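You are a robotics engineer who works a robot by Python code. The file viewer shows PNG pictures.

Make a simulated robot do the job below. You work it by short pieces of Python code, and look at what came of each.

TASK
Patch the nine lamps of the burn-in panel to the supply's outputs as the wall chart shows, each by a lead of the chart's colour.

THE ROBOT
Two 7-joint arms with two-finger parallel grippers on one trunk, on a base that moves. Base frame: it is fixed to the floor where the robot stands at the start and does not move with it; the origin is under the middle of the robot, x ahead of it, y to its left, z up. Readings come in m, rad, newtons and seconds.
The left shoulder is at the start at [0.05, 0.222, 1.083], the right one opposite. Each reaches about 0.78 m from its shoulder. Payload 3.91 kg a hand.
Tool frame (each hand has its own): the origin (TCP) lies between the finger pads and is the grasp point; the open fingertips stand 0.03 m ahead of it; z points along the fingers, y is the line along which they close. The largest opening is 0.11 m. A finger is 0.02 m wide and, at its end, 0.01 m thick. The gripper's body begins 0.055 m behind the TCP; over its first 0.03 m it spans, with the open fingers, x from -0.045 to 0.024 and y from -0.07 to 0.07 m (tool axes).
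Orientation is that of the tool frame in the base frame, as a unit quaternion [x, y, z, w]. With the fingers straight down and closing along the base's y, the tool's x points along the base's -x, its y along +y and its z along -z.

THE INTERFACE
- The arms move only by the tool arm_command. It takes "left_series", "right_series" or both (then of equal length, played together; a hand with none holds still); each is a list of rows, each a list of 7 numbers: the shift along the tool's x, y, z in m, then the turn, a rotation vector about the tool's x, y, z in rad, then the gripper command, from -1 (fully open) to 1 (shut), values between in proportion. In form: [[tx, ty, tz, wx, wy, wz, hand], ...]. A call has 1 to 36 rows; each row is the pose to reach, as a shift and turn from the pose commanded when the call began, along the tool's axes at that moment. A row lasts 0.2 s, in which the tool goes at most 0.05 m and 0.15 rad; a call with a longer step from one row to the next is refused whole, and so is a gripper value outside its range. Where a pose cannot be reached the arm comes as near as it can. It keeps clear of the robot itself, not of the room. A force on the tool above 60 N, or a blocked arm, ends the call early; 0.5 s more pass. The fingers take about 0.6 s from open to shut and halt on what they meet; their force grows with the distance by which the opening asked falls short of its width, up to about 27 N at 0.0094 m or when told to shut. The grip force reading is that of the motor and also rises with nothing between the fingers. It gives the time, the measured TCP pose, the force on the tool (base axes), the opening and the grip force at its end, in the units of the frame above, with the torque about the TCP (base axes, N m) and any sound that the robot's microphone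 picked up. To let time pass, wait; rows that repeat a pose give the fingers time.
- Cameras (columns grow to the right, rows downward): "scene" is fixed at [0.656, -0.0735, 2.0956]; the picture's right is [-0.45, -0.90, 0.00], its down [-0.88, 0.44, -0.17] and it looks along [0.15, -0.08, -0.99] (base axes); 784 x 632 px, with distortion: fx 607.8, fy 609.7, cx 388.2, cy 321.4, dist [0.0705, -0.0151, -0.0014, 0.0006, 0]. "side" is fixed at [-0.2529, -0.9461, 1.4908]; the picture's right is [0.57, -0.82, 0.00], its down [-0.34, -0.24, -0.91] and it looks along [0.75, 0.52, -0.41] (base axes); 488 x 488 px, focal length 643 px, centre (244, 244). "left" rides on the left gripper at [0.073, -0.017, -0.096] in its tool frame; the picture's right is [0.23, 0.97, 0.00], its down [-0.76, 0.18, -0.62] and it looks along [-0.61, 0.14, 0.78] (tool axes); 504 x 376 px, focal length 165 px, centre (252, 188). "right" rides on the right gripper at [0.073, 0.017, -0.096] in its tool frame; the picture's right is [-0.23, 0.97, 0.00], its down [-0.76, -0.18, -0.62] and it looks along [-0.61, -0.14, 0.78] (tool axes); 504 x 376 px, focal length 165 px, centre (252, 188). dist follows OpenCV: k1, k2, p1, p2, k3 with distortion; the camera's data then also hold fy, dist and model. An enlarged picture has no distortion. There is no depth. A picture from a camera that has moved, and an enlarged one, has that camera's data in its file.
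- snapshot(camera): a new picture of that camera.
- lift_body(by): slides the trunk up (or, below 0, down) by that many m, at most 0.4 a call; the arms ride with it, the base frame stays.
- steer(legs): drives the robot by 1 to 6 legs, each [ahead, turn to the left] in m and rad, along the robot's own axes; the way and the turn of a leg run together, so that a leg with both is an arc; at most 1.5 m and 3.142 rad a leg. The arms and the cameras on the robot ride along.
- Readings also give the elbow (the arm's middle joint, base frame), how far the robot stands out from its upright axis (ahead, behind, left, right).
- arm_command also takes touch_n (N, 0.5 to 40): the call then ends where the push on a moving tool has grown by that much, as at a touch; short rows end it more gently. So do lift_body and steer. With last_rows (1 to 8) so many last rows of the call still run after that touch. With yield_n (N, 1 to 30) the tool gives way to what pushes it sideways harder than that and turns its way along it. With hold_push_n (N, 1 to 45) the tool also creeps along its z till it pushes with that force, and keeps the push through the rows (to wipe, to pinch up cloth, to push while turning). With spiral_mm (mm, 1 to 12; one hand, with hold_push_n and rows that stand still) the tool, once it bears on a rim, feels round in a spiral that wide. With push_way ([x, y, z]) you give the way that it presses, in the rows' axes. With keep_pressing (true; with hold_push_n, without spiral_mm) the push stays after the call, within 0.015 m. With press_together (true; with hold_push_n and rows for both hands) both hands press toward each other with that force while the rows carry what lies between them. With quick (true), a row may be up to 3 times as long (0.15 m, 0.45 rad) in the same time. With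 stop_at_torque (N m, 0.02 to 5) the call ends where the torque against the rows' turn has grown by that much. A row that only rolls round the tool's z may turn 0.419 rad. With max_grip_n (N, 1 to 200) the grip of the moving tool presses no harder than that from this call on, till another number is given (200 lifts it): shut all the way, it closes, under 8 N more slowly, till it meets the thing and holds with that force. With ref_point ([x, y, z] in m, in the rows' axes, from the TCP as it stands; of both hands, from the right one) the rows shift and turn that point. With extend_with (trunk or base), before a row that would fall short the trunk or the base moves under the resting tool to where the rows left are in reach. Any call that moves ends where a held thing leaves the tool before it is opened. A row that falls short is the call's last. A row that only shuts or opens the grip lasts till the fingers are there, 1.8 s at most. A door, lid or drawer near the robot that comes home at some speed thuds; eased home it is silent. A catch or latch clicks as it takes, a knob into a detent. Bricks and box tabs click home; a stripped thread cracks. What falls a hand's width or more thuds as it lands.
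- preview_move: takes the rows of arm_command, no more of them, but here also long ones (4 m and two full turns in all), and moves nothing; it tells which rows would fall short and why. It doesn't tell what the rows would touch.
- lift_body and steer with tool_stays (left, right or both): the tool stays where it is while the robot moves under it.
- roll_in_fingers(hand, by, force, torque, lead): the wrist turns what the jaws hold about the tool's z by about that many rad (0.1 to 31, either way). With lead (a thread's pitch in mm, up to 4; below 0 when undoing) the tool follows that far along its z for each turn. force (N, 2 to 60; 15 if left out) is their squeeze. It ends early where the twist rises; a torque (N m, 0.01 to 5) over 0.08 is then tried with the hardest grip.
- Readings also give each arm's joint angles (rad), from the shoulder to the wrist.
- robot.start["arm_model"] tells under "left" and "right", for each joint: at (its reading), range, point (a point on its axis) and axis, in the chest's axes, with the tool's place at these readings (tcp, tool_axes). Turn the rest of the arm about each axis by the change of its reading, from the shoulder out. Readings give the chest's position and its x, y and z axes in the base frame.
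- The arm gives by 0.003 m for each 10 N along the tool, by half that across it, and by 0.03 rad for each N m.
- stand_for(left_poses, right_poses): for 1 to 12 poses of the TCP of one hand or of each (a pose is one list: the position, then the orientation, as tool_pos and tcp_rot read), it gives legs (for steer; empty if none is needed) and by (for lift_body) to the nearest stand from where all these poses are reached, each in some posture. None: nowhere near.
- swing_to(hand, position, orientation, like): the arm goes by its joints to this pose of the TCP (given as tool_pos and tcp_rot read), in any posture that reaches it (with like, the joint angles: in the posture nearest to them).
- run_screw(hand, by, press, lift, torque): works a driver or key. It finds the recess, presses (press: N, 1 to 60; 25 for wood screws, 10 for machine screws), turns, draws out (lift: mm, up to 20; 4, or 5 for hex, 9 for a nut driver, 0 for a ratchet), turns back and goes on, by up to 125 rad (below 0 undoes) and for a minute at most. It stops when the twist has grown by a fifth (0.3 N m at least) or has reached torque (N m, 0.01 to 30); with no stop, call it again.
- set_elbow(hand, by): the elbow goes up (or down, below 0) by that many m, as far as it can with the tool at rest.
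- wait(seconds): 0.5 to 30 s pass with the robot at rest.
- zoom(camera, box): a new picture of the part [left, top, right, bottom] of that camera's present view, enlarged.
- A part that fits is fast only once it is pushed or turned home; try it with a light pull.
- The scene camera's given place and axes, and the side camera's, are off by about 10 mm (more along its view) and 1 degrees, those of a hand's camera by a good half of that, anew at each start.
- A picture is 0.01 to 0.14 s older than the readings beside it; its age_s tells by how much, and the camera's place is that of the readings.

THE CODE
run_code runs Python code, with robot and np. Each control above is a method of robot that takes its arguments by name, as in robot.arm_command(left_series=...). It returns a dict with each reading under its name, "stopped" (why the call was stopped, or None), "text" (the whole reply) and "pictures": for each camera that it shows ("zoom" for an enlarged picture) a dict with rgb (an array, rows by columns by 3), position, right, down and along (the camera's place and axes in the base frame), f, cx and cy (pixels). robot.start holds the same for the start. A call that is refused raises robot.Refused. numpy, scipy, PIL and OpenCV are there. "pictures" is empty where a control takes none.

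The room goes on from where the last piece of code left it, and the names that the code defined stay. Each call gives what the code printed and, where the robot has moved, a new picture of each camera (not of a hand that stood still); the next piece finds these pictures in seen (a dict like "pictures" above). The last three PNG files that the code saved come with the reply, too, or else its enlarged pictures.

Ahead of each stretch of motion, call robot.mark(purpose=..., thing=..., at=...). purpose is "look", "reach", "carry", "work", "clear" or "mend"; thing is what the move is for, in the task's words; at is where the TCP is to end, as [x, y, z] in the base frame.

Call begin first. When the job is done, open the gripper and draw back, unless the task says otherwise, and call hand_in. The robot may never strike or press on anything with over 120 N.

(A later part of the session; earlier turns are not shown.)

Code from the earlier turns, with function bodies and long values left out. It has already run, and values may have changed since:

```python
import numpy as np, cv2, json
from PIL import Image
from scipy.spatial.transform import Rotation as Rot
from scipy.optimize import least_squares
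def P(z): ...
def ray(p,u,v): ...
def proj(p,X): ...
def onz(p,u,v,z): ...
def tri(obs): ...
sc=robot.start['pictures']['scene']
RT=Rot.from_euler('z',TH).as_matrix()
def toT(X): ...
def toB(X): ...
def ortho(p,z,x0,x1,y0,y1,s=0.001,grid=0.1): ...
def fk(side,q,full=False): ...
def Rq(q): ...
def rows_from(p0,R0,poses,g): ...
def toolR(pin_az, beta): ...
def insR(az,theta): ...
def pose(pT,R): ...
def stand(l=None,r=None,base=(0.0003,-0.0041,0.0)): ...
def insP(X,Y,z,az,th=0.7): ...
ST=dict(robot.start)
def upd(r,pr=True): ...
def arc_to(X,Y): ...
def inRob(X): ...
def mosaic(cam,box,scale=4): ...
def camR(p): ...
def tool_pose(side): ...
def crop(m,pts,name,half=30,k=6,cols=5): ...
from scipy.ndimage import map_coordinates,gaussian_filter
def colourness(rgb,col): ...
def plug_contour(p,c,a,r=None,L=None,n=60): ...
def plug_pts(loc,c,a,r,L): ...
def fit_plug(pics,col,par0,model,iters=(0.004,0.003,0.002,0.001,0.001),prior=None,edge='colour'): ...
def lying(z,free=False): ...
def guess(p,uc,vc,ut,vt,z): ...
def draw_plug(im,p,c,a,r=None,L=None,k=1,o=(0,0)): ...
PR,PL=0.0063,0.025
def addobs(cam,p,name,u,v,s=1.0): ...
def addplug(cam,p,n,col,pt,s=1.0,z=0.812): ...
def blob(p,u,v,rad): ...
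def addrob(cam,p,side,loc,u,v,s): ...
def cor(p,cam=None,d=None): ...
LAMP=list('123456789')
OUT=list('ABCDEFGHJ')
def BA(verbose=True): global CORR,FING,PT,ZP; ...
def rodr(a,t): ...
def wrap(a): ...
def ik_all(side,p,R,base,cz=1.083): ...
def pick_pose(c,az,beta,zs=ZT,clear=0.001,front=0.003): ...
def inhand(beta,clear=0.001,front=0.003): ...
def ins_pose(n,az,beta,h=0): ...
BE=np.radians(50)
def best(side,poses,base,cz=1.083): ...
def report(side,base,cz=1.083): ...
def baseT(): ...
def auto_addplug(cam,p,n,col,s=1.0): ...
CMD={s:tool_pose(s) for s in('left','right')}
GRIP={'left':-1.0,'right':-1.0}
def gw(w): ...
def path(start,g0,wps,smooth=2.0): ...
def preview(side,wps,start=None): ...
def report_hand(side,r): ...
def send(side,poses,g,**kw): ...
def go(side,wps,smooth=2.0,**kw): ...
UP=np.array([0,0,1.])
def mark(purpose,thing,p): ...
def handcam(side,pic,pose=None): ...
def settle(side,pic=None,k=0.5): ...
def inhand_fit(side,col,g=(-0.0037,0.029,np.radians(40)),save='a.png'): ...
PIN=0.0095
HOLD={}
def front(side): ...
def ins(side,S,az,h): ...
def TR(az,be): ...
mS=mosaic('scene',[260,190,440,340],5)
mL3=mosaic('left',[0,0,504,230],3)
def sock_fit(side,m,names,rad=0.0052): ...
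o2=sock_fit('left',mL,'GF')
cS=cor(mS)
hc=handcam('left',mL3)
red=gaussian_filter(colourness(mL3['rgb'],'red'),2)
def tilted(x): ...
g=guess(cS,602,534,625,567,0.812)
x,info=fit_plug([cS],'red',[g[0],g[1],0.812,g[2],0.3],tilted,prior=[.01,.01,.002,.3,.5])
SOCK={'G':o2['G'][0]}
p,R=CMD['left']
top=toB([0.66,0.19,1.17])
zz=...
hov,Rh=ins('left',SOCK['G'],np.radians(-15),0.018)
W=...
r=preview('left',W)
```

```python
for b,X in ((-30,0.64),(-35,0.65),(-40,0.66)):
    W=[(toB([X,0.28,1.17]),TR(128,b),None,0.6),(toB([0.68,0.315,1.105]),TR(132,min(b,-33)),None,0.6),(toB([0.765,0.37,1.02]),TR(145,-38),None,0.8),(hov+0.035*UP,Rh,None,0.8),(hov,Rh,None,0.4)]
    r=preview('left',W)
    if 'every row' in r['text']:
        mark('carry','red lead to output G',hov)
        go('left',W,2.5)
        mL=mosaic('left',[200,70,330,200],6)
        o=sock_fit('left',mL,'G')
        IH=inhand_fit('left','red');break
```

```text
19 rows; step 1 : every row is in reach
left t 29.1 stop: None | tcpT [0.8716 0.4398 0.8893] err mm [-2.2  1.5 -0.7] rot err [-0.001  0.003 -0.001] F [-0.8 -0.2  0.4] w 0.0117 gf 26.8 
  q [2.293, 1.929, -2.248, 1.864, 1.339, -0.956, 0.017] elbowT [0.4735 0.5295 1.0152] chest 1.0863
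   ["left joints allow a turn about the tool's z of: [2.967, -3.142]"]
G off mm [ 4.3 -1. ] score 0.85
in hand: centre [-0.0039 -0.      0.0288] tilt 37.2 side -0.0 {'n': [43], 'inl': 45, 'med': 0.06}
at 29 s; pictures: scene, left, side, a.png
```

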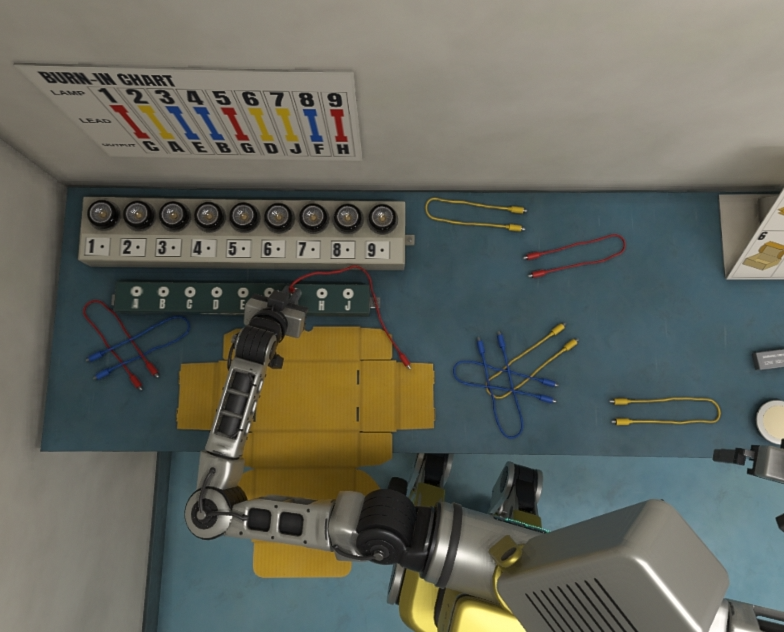

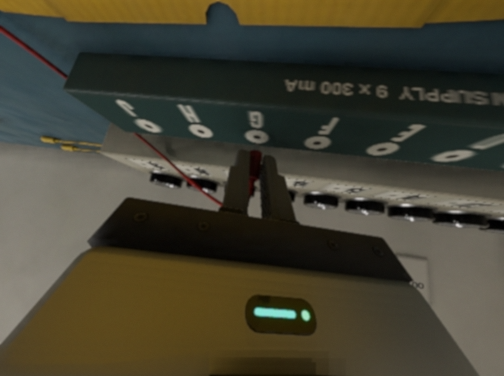

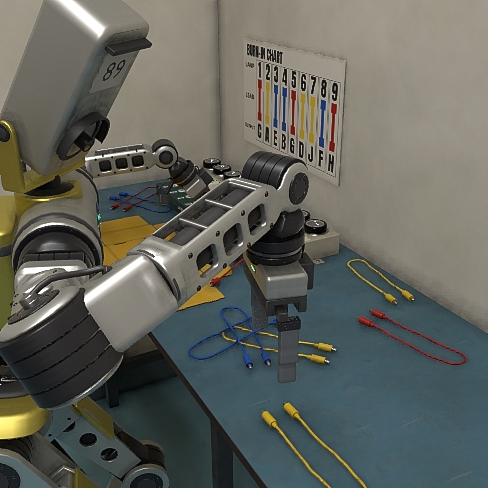

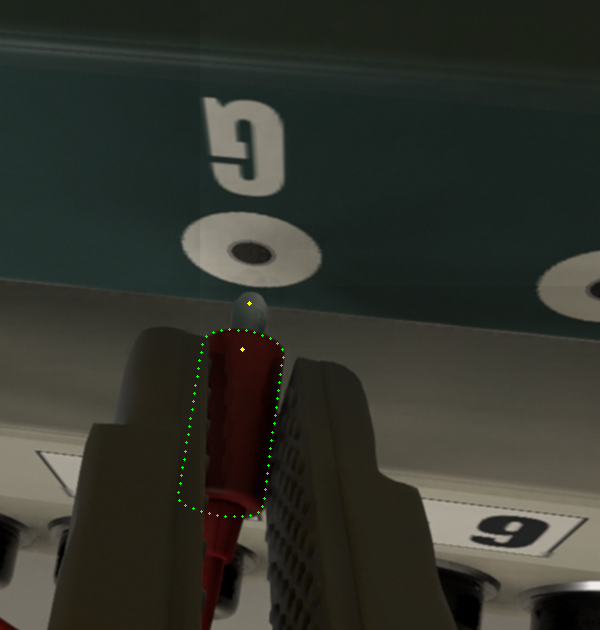

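```python
def find_socks(hc,m,names,thr=0.78,span=0.008):
    g=gaussian_filter(m['rgb'].astype(np.float32).mean(-1),0.8);H,W_=g.shape;out={}
    n_=int(span/0.0002)+25;s=np.arange(-n_,n_+1)*0.0002;A,B=np.meshgrid(s,s)
    rr=np.hypot(*np.mgrid[-25:26,-25:26])*0.0002;tpl=(rr>0.003).astype(np.float32)
    for n in names:
        if (PT[n]-hc['position'])@hc['along']<0.04 or np.linalg.norm(PT[n]-hc['position'])>0.30: continue
        u,v=proj(hc,PT[n])
        if not(15<u<W_-15 and 15<v<H-15): continue
        uv=proj(hc,PT[n]+np.stack([A,B,0*A],-1).reshape(-1,3));t=map_coordinates(g,[uv[:,1],uv[:,0]],order=1,mode='nearest').reshape(A.shape)
        sc_=cv2.matchTemplate(t.astype(np.float32),tpl,cv2.TM_CCOEFF_NORMED);j,i=np.unravel_index(sc_.argmax(),sc_.shape)
        pa=t[j:j+51,i:i+51]
        if sc_.max()>thr and pa[rr>0.004].mean()>1.8*pa[rr<0.002].mean(): out[n]=proj(hc,PT[n]+[s[i+25],s[j+25],0])
    return out
PLUGGED=set()
def locate(side,m=None,apply=True):
    m=m or mosaic(side,[0,20,504,230],4)
    obs=find_socks(handcam(side,m),m,[n for n in LAMP+OUT if n not in PLUGGED]);p,R=CMD[side]
    def ps(x): return p+x[:3],Rot.from_rotvec(x[3:]).as_matrix()@R
    p_m,R_m=tool_pose(side)
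    def res(x):
        hc=handcam(side,m,ps(x));o=[(proj(hc,PT[n])-uv)/1.0 for n,uv in obs.items()]
        return np.concatenate(o+[(ps(x)[0]-p_m)/0.0015,x[3:]/0.003])
    sol=least_squares(res,np.zeros(6),loss='soft_l1',x_scale=0.001);rr=res(sol.x)
    print('locate',{n:np.round(rr[2*i:2*i+2],1).tolist() for i,n in enumerate(obs)},'dp mm',np.round(toT(sol.x[:3])*1000,1),'dr',np.round(toT(sol.x[3:]),4))
    if apply: CMD[side]=ps(sol.x)
    return m,obs
m,obs=locate('left')
for n,uv in obs.items(): addobs('left',m,n,*uv,1.0)
for n,v in o.items(): pass
def pin_off(side,n):
    p,R=CMD[side];f,a=front(side);tip=p+R@(f+a*PIN);print('tip - socket mm',np.round(toT(tip-PT[n])*1000,1),'axis',toT(R@a))
pin_off('left','G')
```

```text
locate {'4': [-0.3, -0.2], '5': [0.5, -0.1], '8': [-0.1, -0.2], 'D': [-0.0, -0.0], 'E': [0.3, 0.3], 'F': [-0.1, -0.1], 'G': [-0.3, -0.0], 'H': [-0.2, 0.0], 'J': [0.2, 0.1]} dp mm [-2.4  1.  -1. ] dr [-0.0006  0.0014 -0.0002]
tip - socket mm [-2.1  1.4  7.5] axis [-0.0014 -0.0006 -1.    ]
at 29 s; pictures: 229_zoom.png, 230_zoom.png, 231_zoom.png
```

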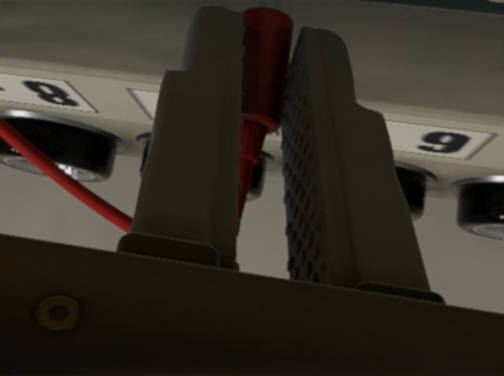

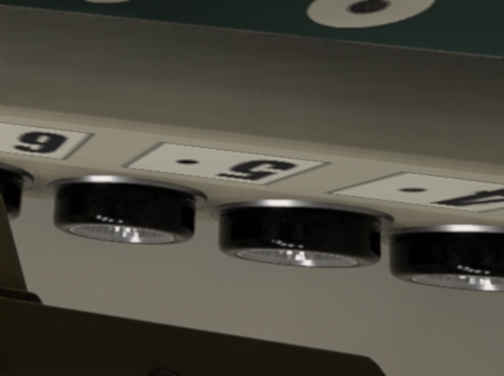

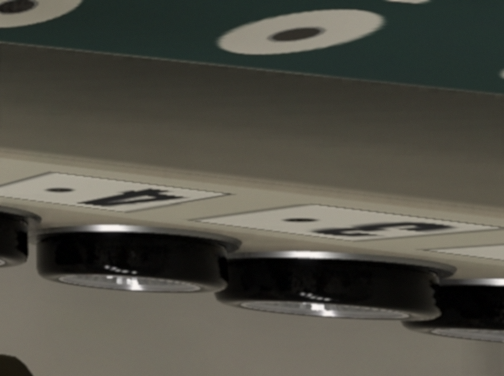

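```python
az=np.radians(-15)
hs=[0.0135,0.0115]+list(np.arange(0.010,-0.0031,-0.001))
poses=[ins('left',PT['G'],az,h) for h in hs]
mark('work','red lead: plug into output G',ins('left',PT['G'],az,0)[0])
r=send('left',poses,1.0,touch_n=14)
pin_off('left','G');print(ST['left_torque'])
IH=inhand_fit('left','red')
```

```text
left t 32.5 stop: None | tcpT [0.8739 0.4368 0.8765] err mm [ 0.5 -1.   7.5] rot err [ 0.001 -0.008  0.001] F [-2.2  0.7  9.8] w 0.0113 gf 27.0 
  q [2.154, 1.89, -2.213, 1.855, 1.351, -0.84, 0.042] elbowT [0.4738 0.5296 1.0314] chest 1.0863
   ["left joints allow a turn about the tool's z of: [2.967, -2.967]"]
tip - socket mm [  0.    0.  -12.5] axis [ 0.  0. -1.]
[-0.04, -0.07, 0.01]
in hand: centre [-0.0038 -0.      0.0288] tilt 39.7 side 0.009 {'n': [44], 'inl': 45, 'med': 0.07}
at 33 s; pictures: scene, left, side, a.png
```

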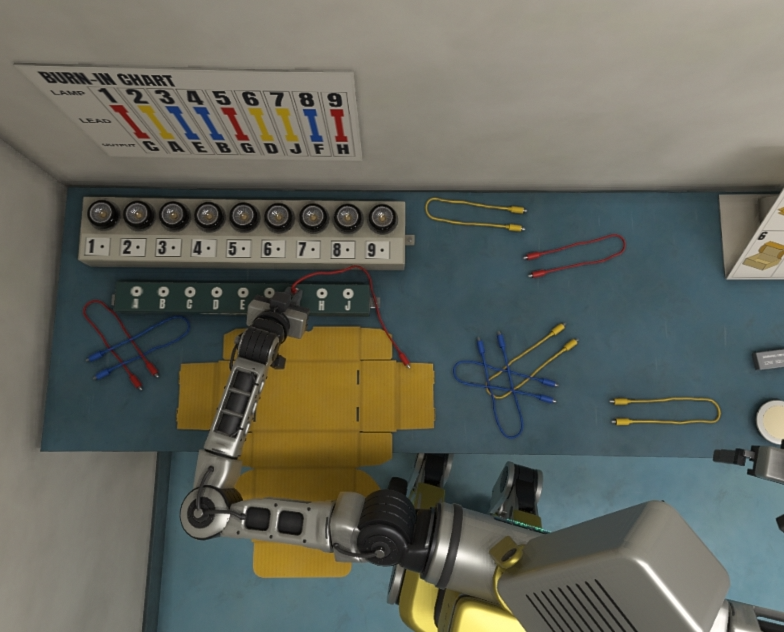

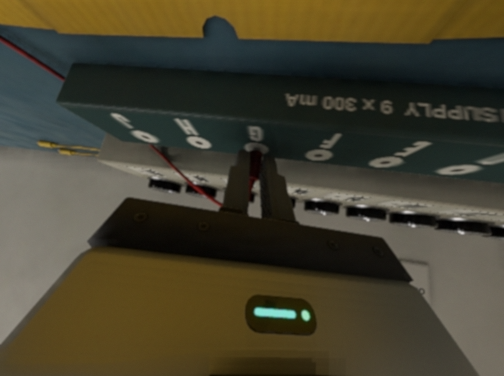

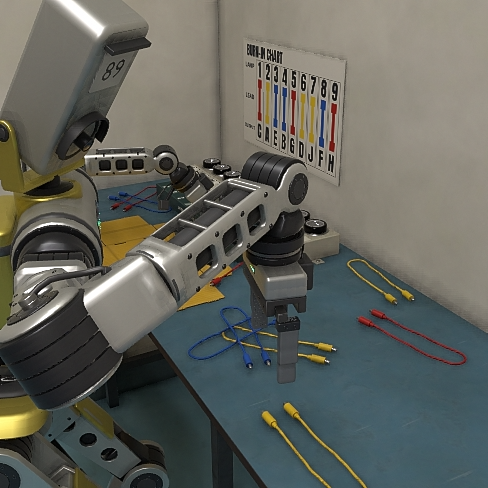

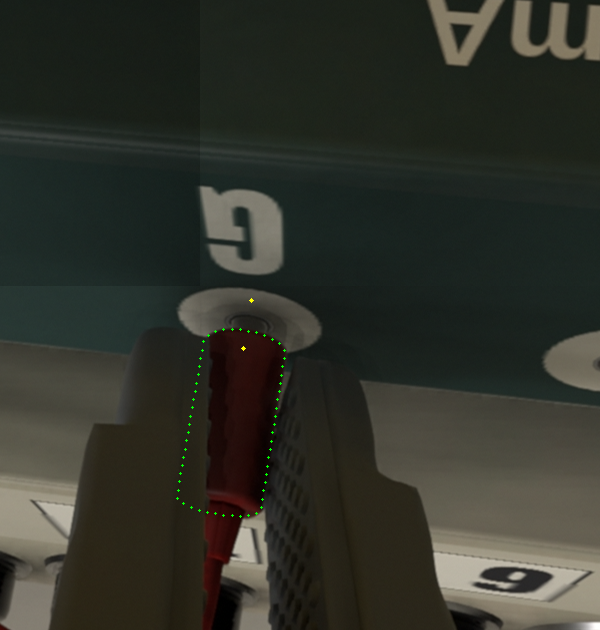

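```python
def gap(side,n,m=None):
    """true front-face position relative to the socket, from the picture"""
    keep=CMD[side];CMD[side]=tool_pose(side);m,obs=locate(side,m);p,R=CMD[side];CMD[side]=keep
    f,a=front(side);d=toT(p+R@f-PT[n]);print('face - socket mm',np.round(d*1000,1));return d
PLUGGED.add('G')
gap('left','G')
poses=[ins('left',PT['G'],az,h) for h in np.arange(-0.0045,-0.0136,-0.0015)]
r=send('left',poses,1.0,touch_n=14)
print(ST['left_torque'])
gap('left','G')
IH=inhand_fit('left','red')
```

```text
locate {'4': [-0.2, -0.1], '5': [0.0, -0.0], 'D': [0.0, -0.1], 'E': [0.2, 0.2], 'F': [0.0, -0.1], 'H': [0.1, -0.0], 'J': [-0.2, 0.1]} dp mm [-1.5  0.8 -0.5] dr [-0.0011  0.0006 -0.0005]
face - socket mm [-0.8 -0.2  4.1]
left t 34.1 stop: None | tcpT [0.8737 0.4376 0.8723] err mm [ 0.2 -0.3 13.8] rot err [ 0.002 -0.018  0.003] F [-4.5  3.  19.2] w 0.0113 gf 27.6 
  q [2.143, 1.894, -2.227, 1.854, 1.342, -0.803, 0.042] elbowT [0.4738 0.5326 1.0325] chest 1.0858
   ["left joints allow a turn about the tool's z of: [2.967, -2.967]", 'heard: snap']
[-0.03, -0.13, 0.02]
locate {'5': [0.1, 0.3], 'D': [-0.4, -0.3], 'E': [0.4, 0.1], 'F': [0.3, 0.1], 'H': [-0.3, -0.1], 'J': [-0.1, 0.1]} dp mm [-1.3  0.  -0.8] dr [-0.0019 -0.0005 -0.0017]
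face - socket mm [-0.5 -0.2 -0.2]
in hand: centre [-0.004  -0.      0.0288] tilt 40.1 side 0.004 {'n': [43], 'inl': 46, 'med': 0.05}
at 34 s; pictures: scene, left, side, a.png
```

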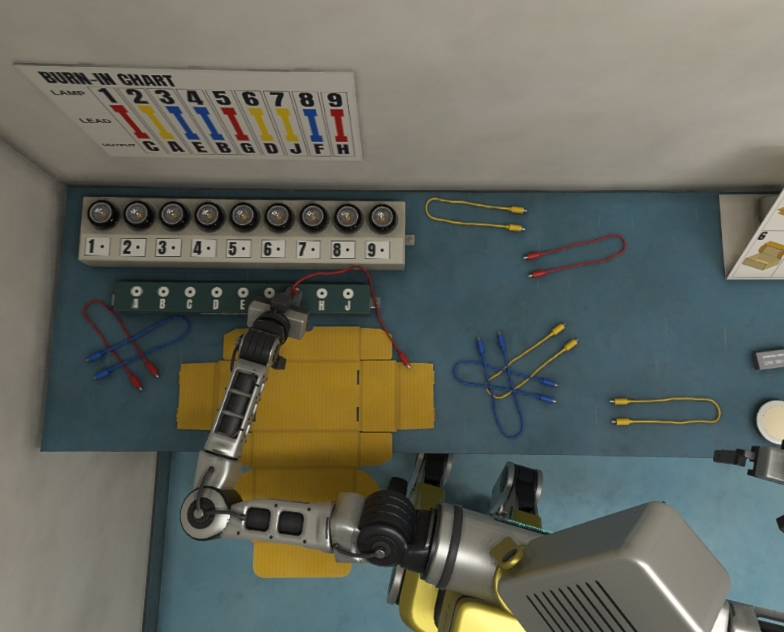

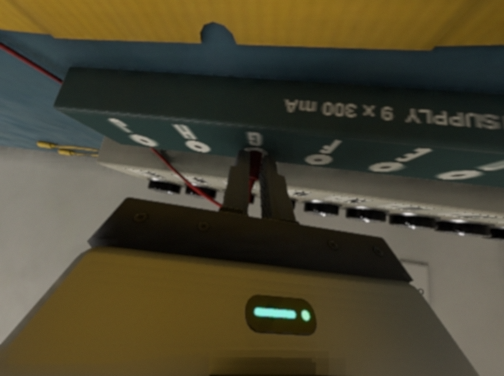

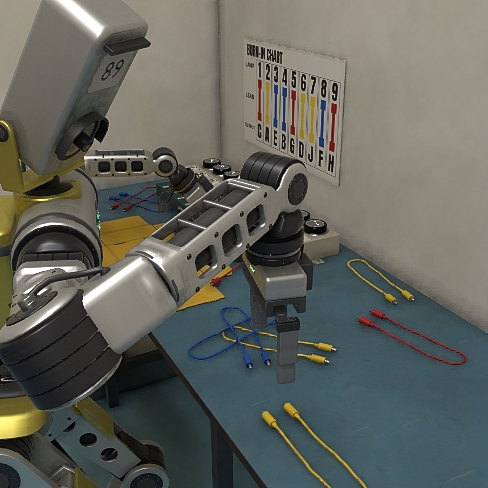

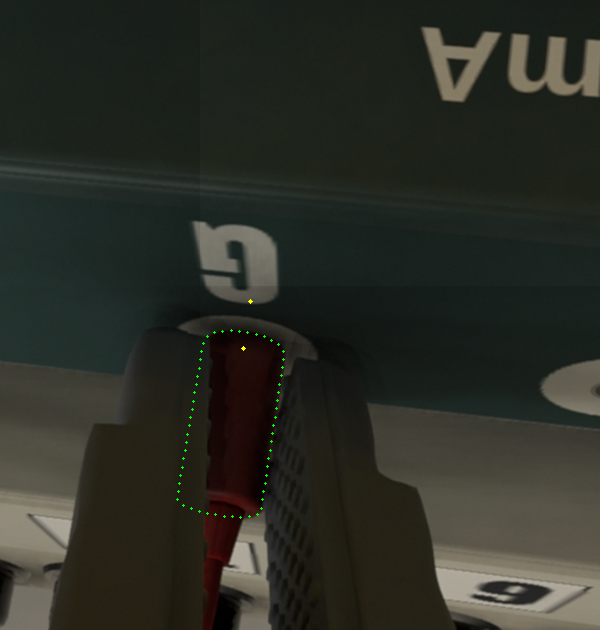

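```python
poses=[ins('left',PT['G'],az,h) for h in (-0.006,0.0,0.0025)]
r=send('left',poses,1.0)
gap('left','G')
Image.fromarray(np.zeros((8,8,3),np.uint8)).save('a.png')
```

```text
left t 35.0 stop: None | tcpT [0.8737 0.4384 0.8729] err mm [ 0.3  0.5 -1.6] rot err [0.002 0.006 0.002] F [ 1.9 -0.2 -6.9] w 0.0113 gf 27.2 
  q [2.136, 1.881, -2.206, 1.852, 1.358, -0.838, 0.045] elbowT [0.4756 0.5322 1.033 ] chest 1.086
   ["left joints allow a turn about the tool's z of: [2.967, -2.967]"]
locate {'4': [-0.0, 0.2], '5': [-0.0, 0.4], 'D': [0.1, -0.3], 'E': [-0.4, 0.0], 'F': [0.2, -0.1], 'H': [0.0, -0.1], 'J': [-0.0, -0.0]} dp mm [-0.4 -0.9 -1. ] dr [ 0.0007 -0.0014 -0.0001]
face - socket mm [-0.3 -0.3 -0.2]
at 35 s; pictures: scene, side, a.png
```

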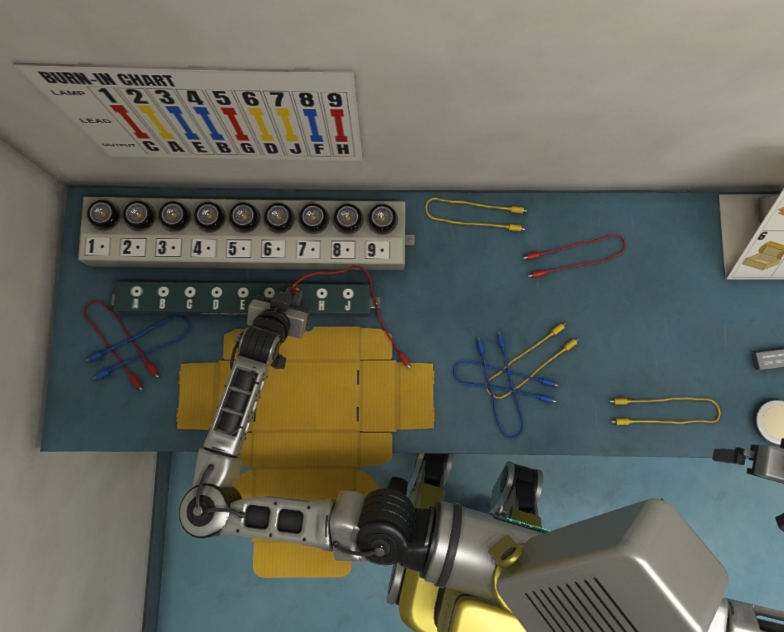

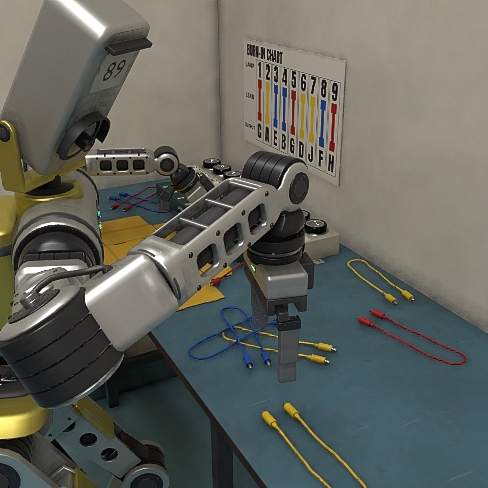

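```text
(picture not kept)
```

```python
def view(cam,X,half=0.05,scale=6):
    base=cor(robot.snapshot(camera=cam)['pictures'][cam],cam) if cam in('scene','side') else handcam(cam,robot.snapshot(camera=cam)['pictures'][cam])
    b=dict(base);b.pop('dist',None);u,v=proj(b,X);H,W_=base['rgb'].shape[:2];h=half*base['f']/((X-base['position'])@base['along'])
    m=mosaic(cam,[int(max(0,u-h)),int(max(0,v-h)),int(min(W_,u+h)),int(min(H,v+h))],scale)
    return cor(m) if cam in('scene','side') else handcam(cam,m)
def stack(ims,name,h=480):
    Image.fromarray(np.hstack([cv2.resize(i,(int(i.shape[1]*h/i.shape[0]),h),interpolation=cv2.INTER_CUBIC) for i in ims])).save(name)
def show_fit(vs,mod,x,name='a.png',h=480):
    ims=[]
    for v in vs:
        k=h/v['rgb'].shape[0];im=cv2.resize(v['rgb'],None,fx=k,fy=k,interpolation=cv2.INTER_CUBIC);draw_plug(im,v,*mod(x),k=k)
        c,a,_,_=mod(x);cv2.circle(im,tuple(int(t) for t in k*proj(v,c+a*(PL/2+PIN))),2,(255,255,255),-1);ims.append(im)
    stack(ims,name,h)
def scene_xy(u,v,z): return toT(onz(cor(sc,'scene'),u,v,z))
c=scene_xy(405,360,0.81);t=scene_xy(409,369,0.81)
v1=view('scene',toB(c));v2=view('side',toB(c))
x,info=fit_plug([v1,v2],'red',[c[0],c[1],0.81,np.arctan2(*(t-c)[1::-1]),0.1],tilted,prior=[.01,.01,.005,.3,.5]);print(x,np.degrees(x[3:]),info)
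show_fit([v1,v2],tilted,x)
```

```text
[ 0.755   0.2005  0.8087 -2.5756 -0.0327] [-147.5691   -1.8712] {'n': [71, 67], 'inl': 125, 'med': 0.11}
at 35 s; pictures: a.png
```

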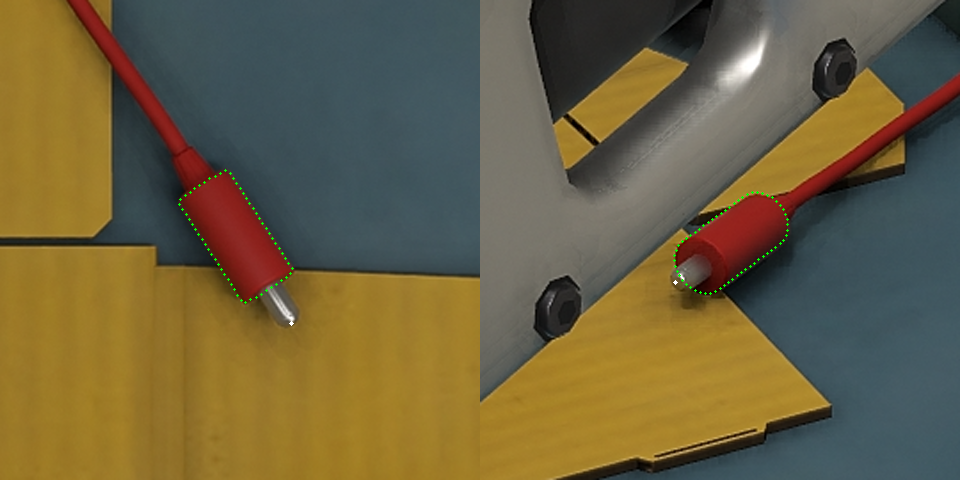

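```python
PLUG=x.copy()
def azbe(R):
    Rt=RT.T@R;y=Rt[:,1];az=np.arctan2(y[1],y[0])+np.pi/2
    pdir=np.array([np.cos(az),np.sin(az),0]);return np.degrees(az)%360,np.degrees(np.arctan2(Rt[:,2]@pdir,-Rt[2,2]))
def release(side,w=0.036):
    p,R=CMD[side];mark('clear','plugged-in lead',p-0.045*R[:,2])
    p=p+0*UP
    return send(side,[(p,R)],gw(w))
p,R=CMD['left'];print(azbe(R))
pk,Rk=pick_pose(PLUG[:2],PLUG[3],BE,PLUG[2]-PR,0.0005);pre=pk-0.010*Rk[:,2]+0.02*UP
W=[(p-0.045*R[:,2]+0.01*UP,R,None,0.6),(toB([0.79,0.30,0.95]),TR(190,10),None,1),(pre+0.04*UP,Rk,None,1),(pre,Rk,None,0.5)]
r=preview('left',W)
if 'every row' in r['text']:
    CMD['left']=(p-0.0015*UP,R)  # placeholder replaced below
    CMD['left']=(p,R);mark('clear','red lead at output G',p)
    send('left',[(p-0.002*UP,R)],gw(0.036))
    mark('reach','red lead, second plug',pre)
    go('left',W)
    settle('left',k=0.7)
    v1=view('left',toB([*PLUG[:3]]),0.04)
    x,info=fit_plug([v1],'red',PLUG,tilted,prior=[.01,.01,.0005,.3,.03]);print(x,np.degrees(x[3:]),info)
    show_fit([v1],tilted,x)
```

```text
(np.float64(165.00000000000003), np.float64(-40.0))
19 rows; step 1 : every row is in reach
left t 35.7 stop: None | tcpT [0.8743 0.438  0.8748] err mm [0.9 0.2 2.3] rot err [0.002 0.001 0.002] F [-0.2  1.1  0. ] w 0.0364 gf 0.1 
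  q [2.136, 1.881, -2.206, 1.852, 1.356, -0.831, 0.045] elbowT [0.4743 0.5351 1.0337] chest 1.0856
   ["left joints allow a turn about the tool's z of: [2.967, -2.967]"]
left t 39.8 stop: None | tcpT [0.7797 0.2138 0.8557] err mm [ 1.4 -1.6 -0.6] rot err [0.002 0.003 0.002] F [ 0.8 -0.7 -0.6] w 0.0364 gf 0.1 
  q [1.63, 1.058, -2.005, 1.464, 2.447, -1.581, 1.065] elbowT [0.6796 0.435  1.0848] chest 1.0806
   ["left joints allow a turn about the tool's z of: [4.189, -2.094]"]
[ 0.7536  0.2008  0.8055 -2.5777 -0.0319] [-147.6888   -1.83  ] {'n': [72], 'inl': 75, 'med': 0.06}
at 40 s; pictures: scene, left, side, a.png
```

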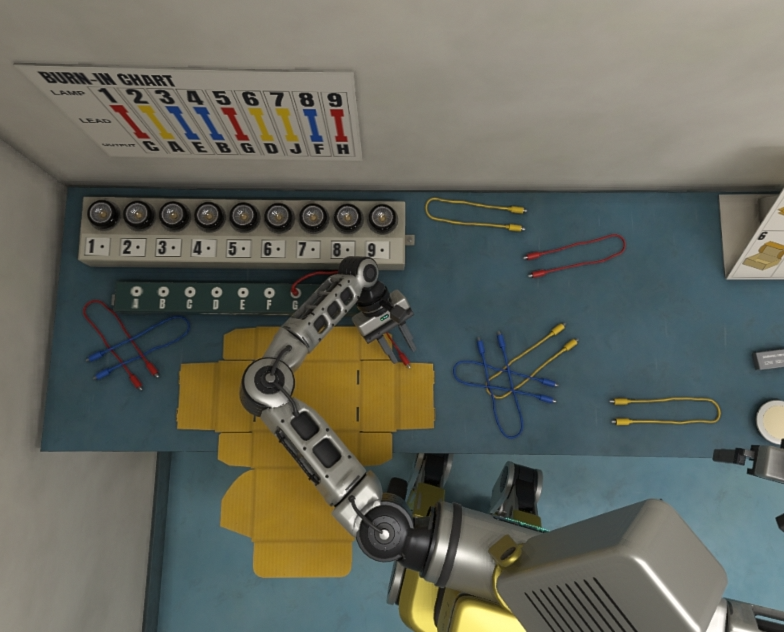

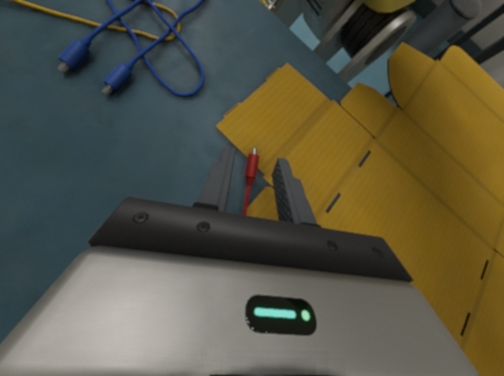

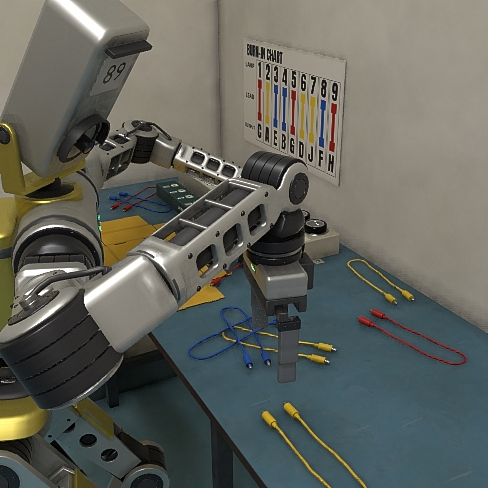

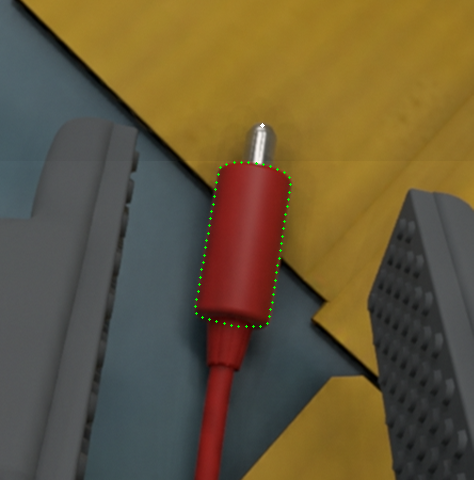

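```python
def refit(side,col,PL0,edge='colour',half=0.04):
    v=view(side,toB([*PL0[:3]]),half)
    mod=lambda y:tilted([y[0],y[1],PL0[2],y[2],PL0[4]])
    y,info=fit_plug([v],col,[PL0[0],PL0[1],PL0[3]],mod,edge=edge);x=np.array([y[0],y[1],PL0[2],y[2],PL0[4]])
    print('plug',x[:3],np.degrees(x[3:]),'moved mm',np.round((x-PL0)[:2]*1000,1),info);return x,v
def grab(side,col,x,thing,be=BE,clear=0.0005,front_=0.003):
    pk,Rk=pick_pose(x[:2],x[3],be,x[2]-PR,clear,front_)
    mark('reach',thing,pk)
    poses,g=path(CMD[side],GRIP[side],[(pk+0.006*UP,Rk,None,0.4),(pk,Rk,None,0.12)],1.0)
    r=send(side,poses+[poses[-1]],list(g)+[1.0])
    c,a,_,_=tilted(x);p,R=CMD[side];a=R.T@a;c=R.T@(c-p)
    HOLD[side]=(np.array([c[0],0,c[2]]),np.arctan2(a[0],a[2]));print('expected hold',HOLD[side][0],np.degrees(HOLD[side][1]))
    return inhand_fit(side,col,(c[0],c[2],HOLD[side][1]))
x,v=refit('left','red',PLUG)
IH=grab('left','red',x,'red lead, second plug')
```

```text
plug [0.7549 0.2012 0.8087] [-147.6543   -1.8712] moved mm [-0.1  0.6] {'n': [73], 'inl': 69, 'med': 0.17}
left t 41.3 stop: None | tcpT [0.7713 0.2125 0.8304] err mm [-0.5  0.7  0.5] rot err [ 0.004 -0.001  0.004] F [ 0.4 -0.6 -1. ] w 0.0112 gf 26.8 
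  q [1.576, 1.047, -2.026, 1.468, 2.433, -1.517, 1.026] elbowT [0.6797 0.4372 1.0778] chest 1.0853
   ["left joints allow a turn about the tool's z of: [4.189, -2.094]"]
expected hold [-0.0034  0.      0.0288] 41.871176182055585
in hand: centre [-0.0041  0.0006  0.0336] tilt 42.3 side 0.029 {'n': [49], 'inl': 48, 'med': 0.04}
at 41 s; pictures: scene, left, side, a.png
```

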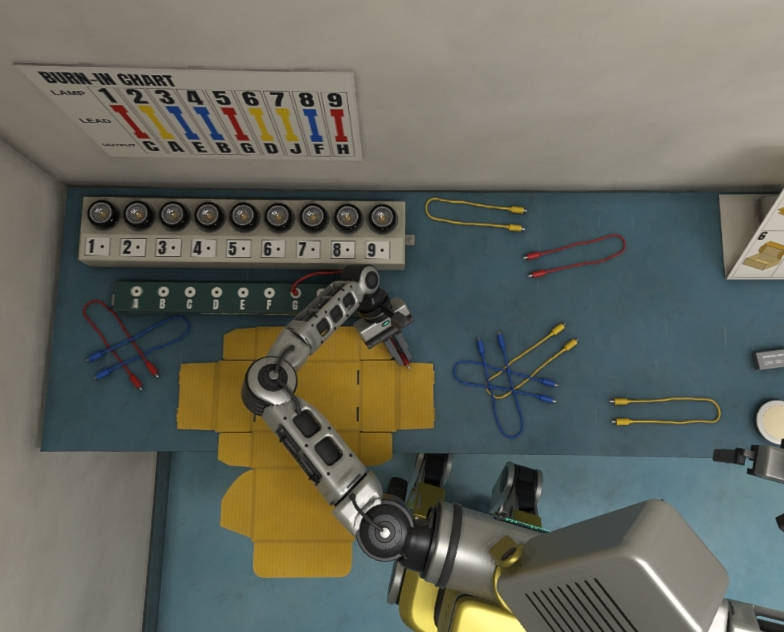

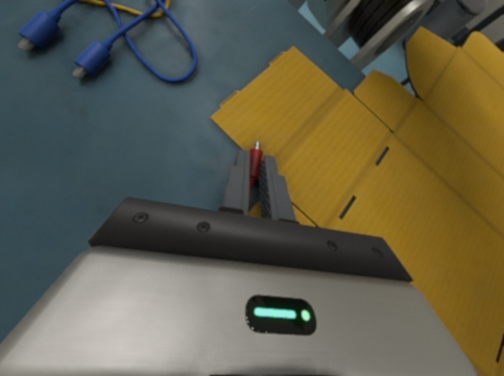

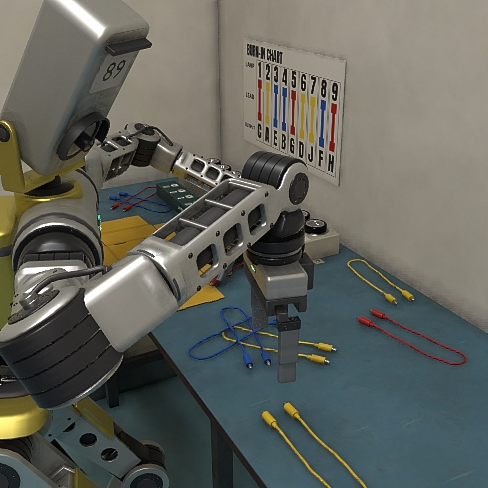

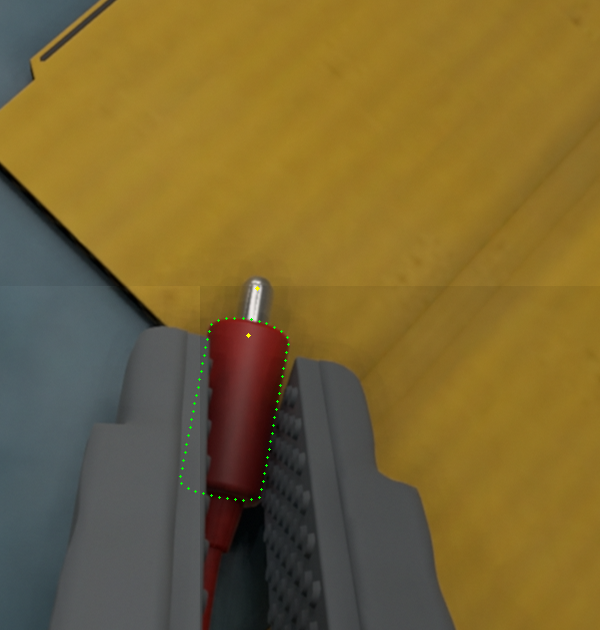

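```python
def hold_fit(side,col,x,m=None,edge='colour',save='a.png'):
    """the gripped plug still lies at its height: only its place along its axis is fitted"""
    settle(side,k=0.5);p,R=CMD[side]
    box=[215,95,315,200] if side=='left' else [189,95,289,200]
    m=m or mosaic(side,box,6);hc=handcam(side,m,(np.zeros(3),np.eye(3)))
    c,a,_,_=tilted(x);a=R.T@a;c=R.T@(c-p);a[1]=0;c[1]=0;a/=np.linalg.norm(a)
    mod=lambda y:(c+a*y[0]+[0,y[1],0],a,PR*y[2],PL*y[2])
    y,info=fit_plug([hc],col,[0,0,1],mod,prior=[0.005,0.001,0.03],edge=edge)
    HOLD[side]=(c+a*y[0],np.arctan2(a[0],a[2]));print('hold',HOLD[side][0],round(np.degrees(HOLD[side][1]),1),'slide mm',round(y[0]*1000,1),'y',round(y[1]*1000,1),'size',round(y[2],3),info)
    if save: show_fit([hc],mod,y,save,360)
    return m
hold_fit('left','red',x,IH[2])
p,R=CMD['left']
az=np.radians(25)
hov,Rh=ins('left',PT['5'],az,0.018)
W=[(p+0.04*UP,R,None,0.6),(toB([0.75,0.30,0.93]),TR(210,20),None,1),(toB([0.80,0.46,0.97]),TR(205,-20),None,1),(hov+0.045*UP-toB([0.03,0,0]),Rh,None,0.9),(hov,Rh,None,0.4)]
r=preview('left',W)
```

```text
hold [-0.0016  0.      0.0312] 42.0 slide mm 2.9 y 0.5 size 0.908 {'n': [52], 'inl': 46, 'med': 0.19}
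19 rows; step 1 : every row is in reach
at 41 s; pictures: scene, side, a.png
```

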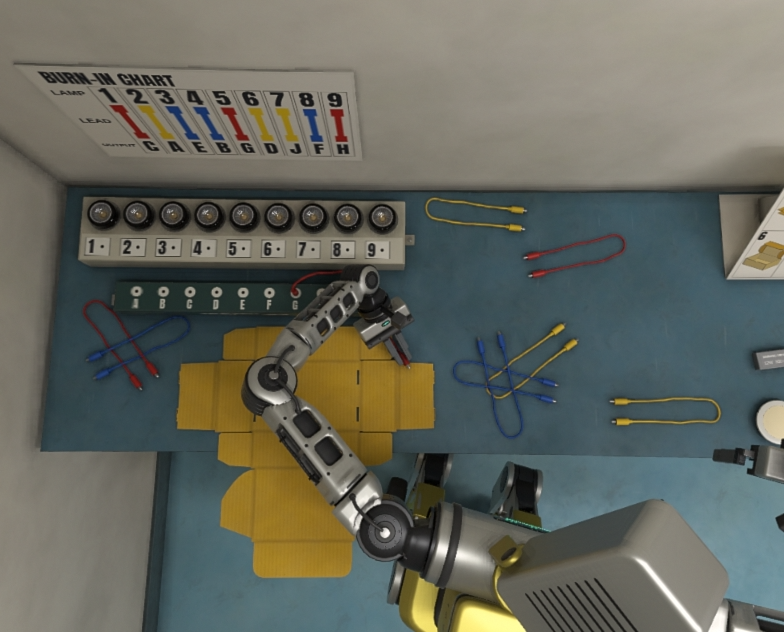

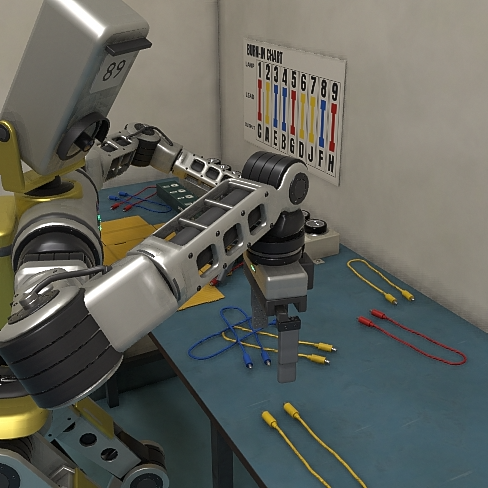

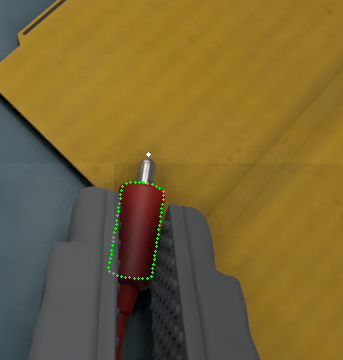

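```python
def finger_mask(side,pic,pose,grow=0.0012):
    p,R=pose;w=ST[side+'_grip_width']/2;mk=np.zeros(pic['rgb'].shape[:2],np.uint8);cam=R.T@(pic['position']-p)
    for sg in(-1,1):
        if sg*cam[1]<w-0.002: continue
        pts=[[sx*(hw+grow),sg*y,z] for sx in(-1,1) for hw,z,y1 in((0.0098,0.03+grow,0.010),(0.0135,-0.05,0.016)) for y in(w-grow,w+y1)]
        cv2.fillConvexPoly(mk,cv2.convexHull(proj(pic,p+np.array(pts)@R.T).astype(np.int32)),1)
    return mk
def fit_plug(pics,col,par0,model,iters=(0.004,0.003,0.002,0.0012,0.0012),prior=None,edge='colour'):
    par=np.array(par0,float)
    cs=[gaussian_filter(colourness(p['rgb'],col),0.7) if edge=='colour' else gaussian_filter(p['rgb'][...,1].astype(np.float32)/60,0.8) for p in pics]
    rg=[gaussian_filter(p['rgb'].astype(np.float32),(0.7,0.7,0)) for p in pics]
    for it,rng in enumerate(iters):
        c,a,r,L=model(par);data=[]
        for p,im,rgb in zip(pics,cs,rg):
            mpp=((c-p['position'])@p['along'])/p['f']
            loc,q,nor=plug_contour(p,c,a,r,L,80)
            s=np.linspace(-1,1,41)*max(rng/mpp,2.5)
            S=q[:,None]+nor[:,None]*s[None,:,None]
            val=map_coordinates(im,[S[...,1],S[...,0]],order=1,mode='nearest')
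            g=np.maximum(-np.gradient(val,axis=1),0);con=val.max(1)-val.min(1)
            if it>=3 and edge=='colour':   # last passes: linear colour difference, free of threshold bias
                V=np.stack([map_coordinates(rgb[...,j],[S[...,1],S[...,0]],order=1,mode='nearest') for j in range(3)],-1)
                ch={'red':V[...,0]-2.2*V[...,1]*(V[:,-4:,0].mean(1)/V[:,-4:,1].mean(1)/2.2)[:,None],
                    'blue':V[...,2]-V[...,1]*(V[:,-4:,2].mean(1)/V[:,-4:,1].mean(1))[:,None],
                    'yellow':V[...,0]-V[...,2]*(V[:,-4:,0].mean(1)/V[:,-4:,2].mean(1))[:,None]}[col]
                g=np.maximum(-np.gradient(ch,axis=1),0);g=g/(np.abs(ch).max(1,keepdims=True)+1e-6)
            k=g.argmax(1);g2=np.where((np.abs(np.arange(41)[None]-k[:,None])<=8)&(g>0.5*g.max(1,keepdims=True)),g,0)+1e-9
            off=(g2*s).sum(1)/g2.sum(1);ok=(con>0.3)&(k>0)&(k<40)&(g.max(1)>0.02);qq=q+nor*off[:,None]
            if p.get('mask') is not None:
                for z in(q,qq): ok&=map_coordinates(p['mask'],[z[:,1],z[:,0]],order=0,mode='nearest')==0
            data.append((p,loc[ok],qq[ok],nor[ok],mpp))
        def res(x):
            c,a,r,L=model(x)
            o=[((proj(p,plug_pts(loc,c,a,r,L))-q)*nor).sum(1)*mpp*1000 for p,loc,q,nor,mpp in data]
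            return np.concatenate(o)
        fs=max(rng*120,0.2)
        def rob(x):
            r_=res(x);r_=np.sign(r_)*fs*np.sqrt(np.log1p((r_/fs)**2))
            return np.r_[r_,0.5*(x-np.array(par0))/np.array(prior)] if prior is not None else r_
        par=least_squares(rob,par,x_scale=0.001).x
    rr=res(par)
    return par,dict(n=[len(d[1]) for d in data],inl=int((np.abs(rr)<0.4).sum()),med=round(float(np.median(np.abs(rr))),2))
# size check on the known lying plug
y,info=fit_plug([v],'red',[x[0],x[1],x[3],PR,PL],lambda y:(*tilted([y[0],y[1],x[2],y[2],x[4]])[:2],y[3],y[4]));print('size before grip',y,info)
p,R=CMD['left'];vs=[view(c_,toB(x[:3]),0.035) for c_ in('left','scene','side')]
for w_ in vs: w_['mask']=finger_mask('left',w_,(p,R))
mod=lambda y:(p+R@[y[0],y[3],y[1]],R@[np.sin(y[2]),0,np.cos(y[2])],PR,PL)
y,info=fit_plug(vs,'red',[-0.003,0.030,0.73,0],mod,prior=[.003,.003,.15,.0007]);print(y,np.degrees(y[2]),info)
show_fit(vs,mod,y,h=400)
```

```text
size before grip [ 0.7543  0.2007 -2.5731  0.0062  0.0235] {'n': [70], 'inl': 68, 'med': 0.05}
[-0.0026  0.0292  0.7722 -0.0004] 44.2432179961704 {'n': [40, 43, 37], 'inl': 99, 'med': 0.12}
at 41 s; pictures: a.png
```

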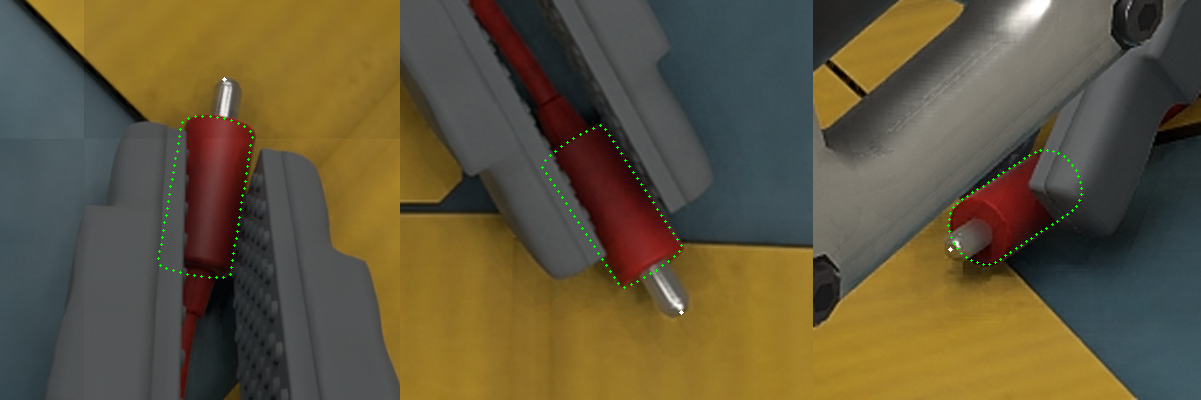

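```python
PR,PL,PIN=0.0062,0.0243,0.0098
HOLD['left']=(np.array([-0.0026,0,0.0292]),np.radians(43.5))
p,R=CMD['left'];az=np.radians(25)
hov,Rh=ins('left',PT['5'],az,0.018)
W=[(p+0.04*UP,R,None,0.6),(toB([0.75,0.30,0.93]),TR(210,20),None,1),(toB([0.80,0.46,0.97]),TR(205,-20),None,1),(hov+0.045*UP-toB([0.03,0,0]),Rh,None,0.9),(hov,Rh,None,0.4)]
mark('carry','red lead to lamp 5',hov)
go('left',W)
def aim(side,n,col):
    m,obs=locate(side);pin_off(side,n)
    v=view(side,PT[n]+0.012*UP,0.035);p,R=CMD[side];c,th=HOLD[side]
    show_fit([v],lambda y:(p+R@c,R@front(side)[1],PR,PL),None,h=360)
    return m,obs
m,obs=aim('left','5','red')
```

```text
left t 45.4 stop: None | tcpT [0.9677 0.5346 0.9052] err mm [0.6 0.6 0.9] rot err [-0.004 -0.001  0.   ] F [-0.   0.5  0.3] w 0.0116 gf 26.3 
  q [1.864, 1.52, -2.012, 1.457, 1.035, -0.855, 0.887] elbowT [0.5653 0.5151 1.0838] chest 1.0818
   ["left joints allow a turn about the tool's z of: [3.84, -2.094]"]
locate {'3': [-0.0, 0.2], '4': [0.3, 0.3], '5': [0.1, 0.1], '6': [-0.1, 0.2], 'B': [-0.6, -0.2], 'C': [0.2, -0.0], 'D': [-0.5, 0.1], 'E': [0.3, -0.4]} dp mm [-0.1 -0.8  0.3] dr [-0.0018 -0.003  -0.0037]
tip - socket mm [ 0.  -1.   8.6] axis [ 0.003  -0.0018 -1.    ]
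at 45 s; pictures: scene, left, side, a.png
```

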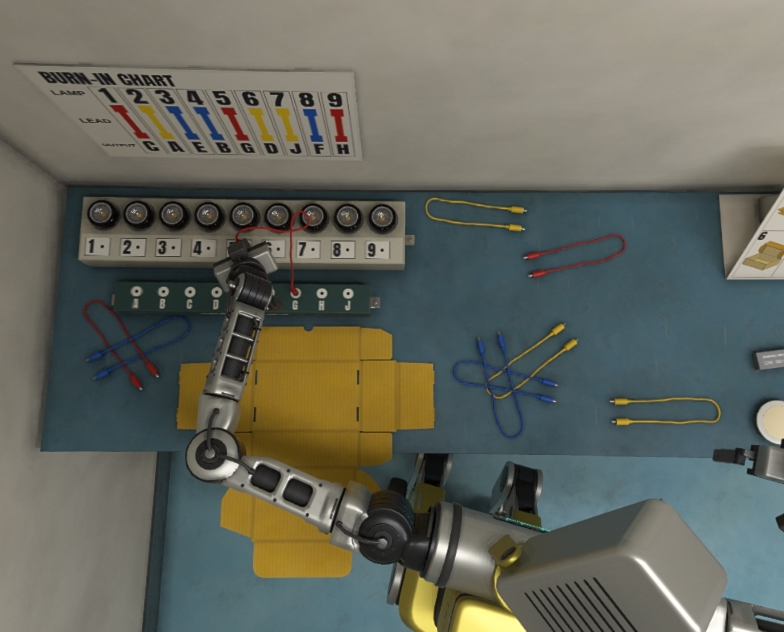

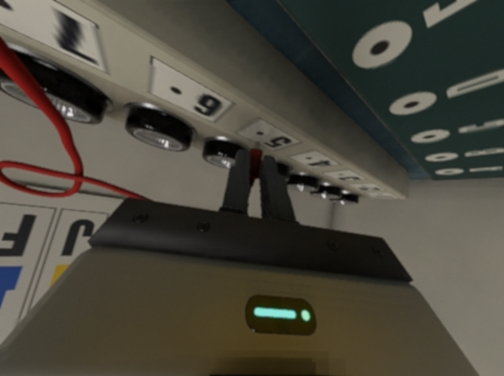

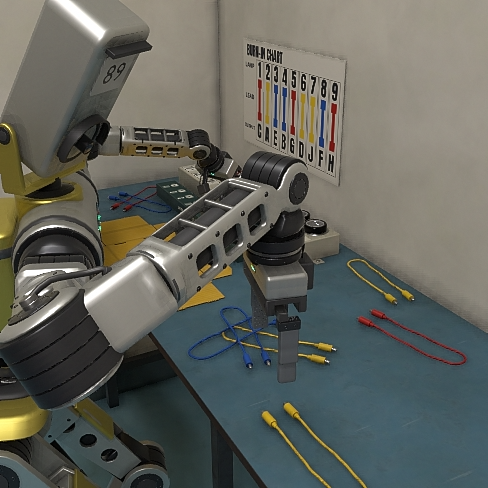

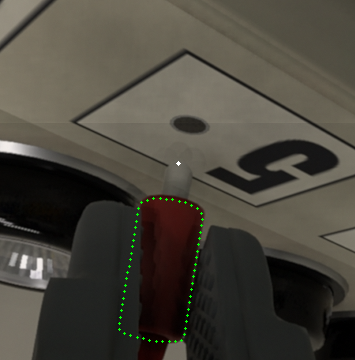

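```python
def face_h(side,n):
    p,R=tool_pose(side);return (p+R@front(side)[0]-PT[n])[2]
def insert(side,n,az,thing,deep=-0.014):
    mark('work',thing,ins(side,PT[n],az,0)[0]);PLUGGED.add(n)
    r=send(side,[ins(side,PT[n],az,h) for h in (0.0140,0.0115,0.0095,0.007,0.004,0.002)],1.0,touch_n=13)
    h=face_h(side,n);print('face at',round(h*1000,1))
    if r.get('stopped') or h>0.0075: print('NOT ENTERED');PLUGGED.discard(n);return False
    r=send(side,[ins(side,PT[n],az,h) for h in np.linspace(-0.001,deep,6)],1.0,touch_n=24)
    snap='snap' in r['text'];d=gap(side,n)
    if not snap or r.get('stopped'): print('CHECK: snap',snap);return False
    r=send(side,[ins(side,PT[n],az,h) for h in (-0.005,0.0005,0.0012)],1.0)
    d=gap(side,n);ok=d[2]<0.001 and ST[side+'_ft_force'][2]<-1.0;print('holds' if ok else 'CHECK pull');return ok
ok=insert('left','5',az,'red lead: plug into lamp 5')
v=view('left',PT['5']+0.012*UP,0.035);stack([v['rgb']],'a.png',300)
```

```text
left t 47.0 stop: None | tcpT [0.9665 0.5347 0.8918] err mm [-0.6  0.7  3.5] rot err [ 0.    -0.009  0.   ] F [-1.4 -1.   7.2] w 0.0115 gf 26.8 
  q [1.833, 1.517, -2.023, 1.456, 1.014, -0.817, 0.922] elbowT [0.5686 0.5162 1.0829] chest 1.0804
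   ["left joints allow a turn about the tool's z of: [3.84, -2.094]"]
face at 5.7
left t 48.5 stop: None | tcpT [0.9673 0.5335 0.8866] err mm [ 0.2 -0.5 14.3] rot err [ 0.013 -0.028  0.004] F [-4.8  2.6 23.5] w 0.0116 gf 27.2 
  q [1.805, 1.515, -2.03, 1.463, 0.963, -0.785, 0.981] elbowT [0.5677 0.5175 1.0796] chest 1.0836
   ["left joints allow a turn about the tool's z of: [4.014, -1.92]", 'heard: snap']
locate {'4': [0.1, -0.1], '6': [-0.2, 0.1], 'B': [-0.2, -0.2], 'C': [-0.1, 0.2], 'D': [0.1, -0.3], 'E': [0.2, 0.1]} dp mm [-1.4 -0.5  0.2] dr [-0.0015 -0.0001 -0.0027]
face - socket mm [-0.3 -0.7  1.2]
left t 49.3 stop: None | tcpT [0.9668 0.5348 0.8877] err mm [-0.3  0.8  0.2] rot err [0.003 0.001 0.001] F [-0.8 -0.4  0.9] w 0.0116 gf 27.0 
  q [1.813, 1.511, -2.014, 1.452, 1.012, -0.819, 0.929] elbowT [0.5703 0.5152 1.0836] chest 1.0814
   ["left joints allow a turn about the tool's z of: [3.84, -2.094]"]
locate {'3': [0.5, 0.1], '4': [0.2, 0.2], '6': [-0.0, 0.0], 'B': [-0.2, -0.0], 'C': [-0.5, 0.3], 'D': [0.5, 0.0], 'E': [-0.2, -0.3]} dp mm [-0.2 -1.4 -0.3] dr [ 0.0014 -0.001  -0.0002]
face - socket mm [-0.4 -0.4  1.2]
CHECK pull
at 49 s; pictures: scene, left, side, a.png
```

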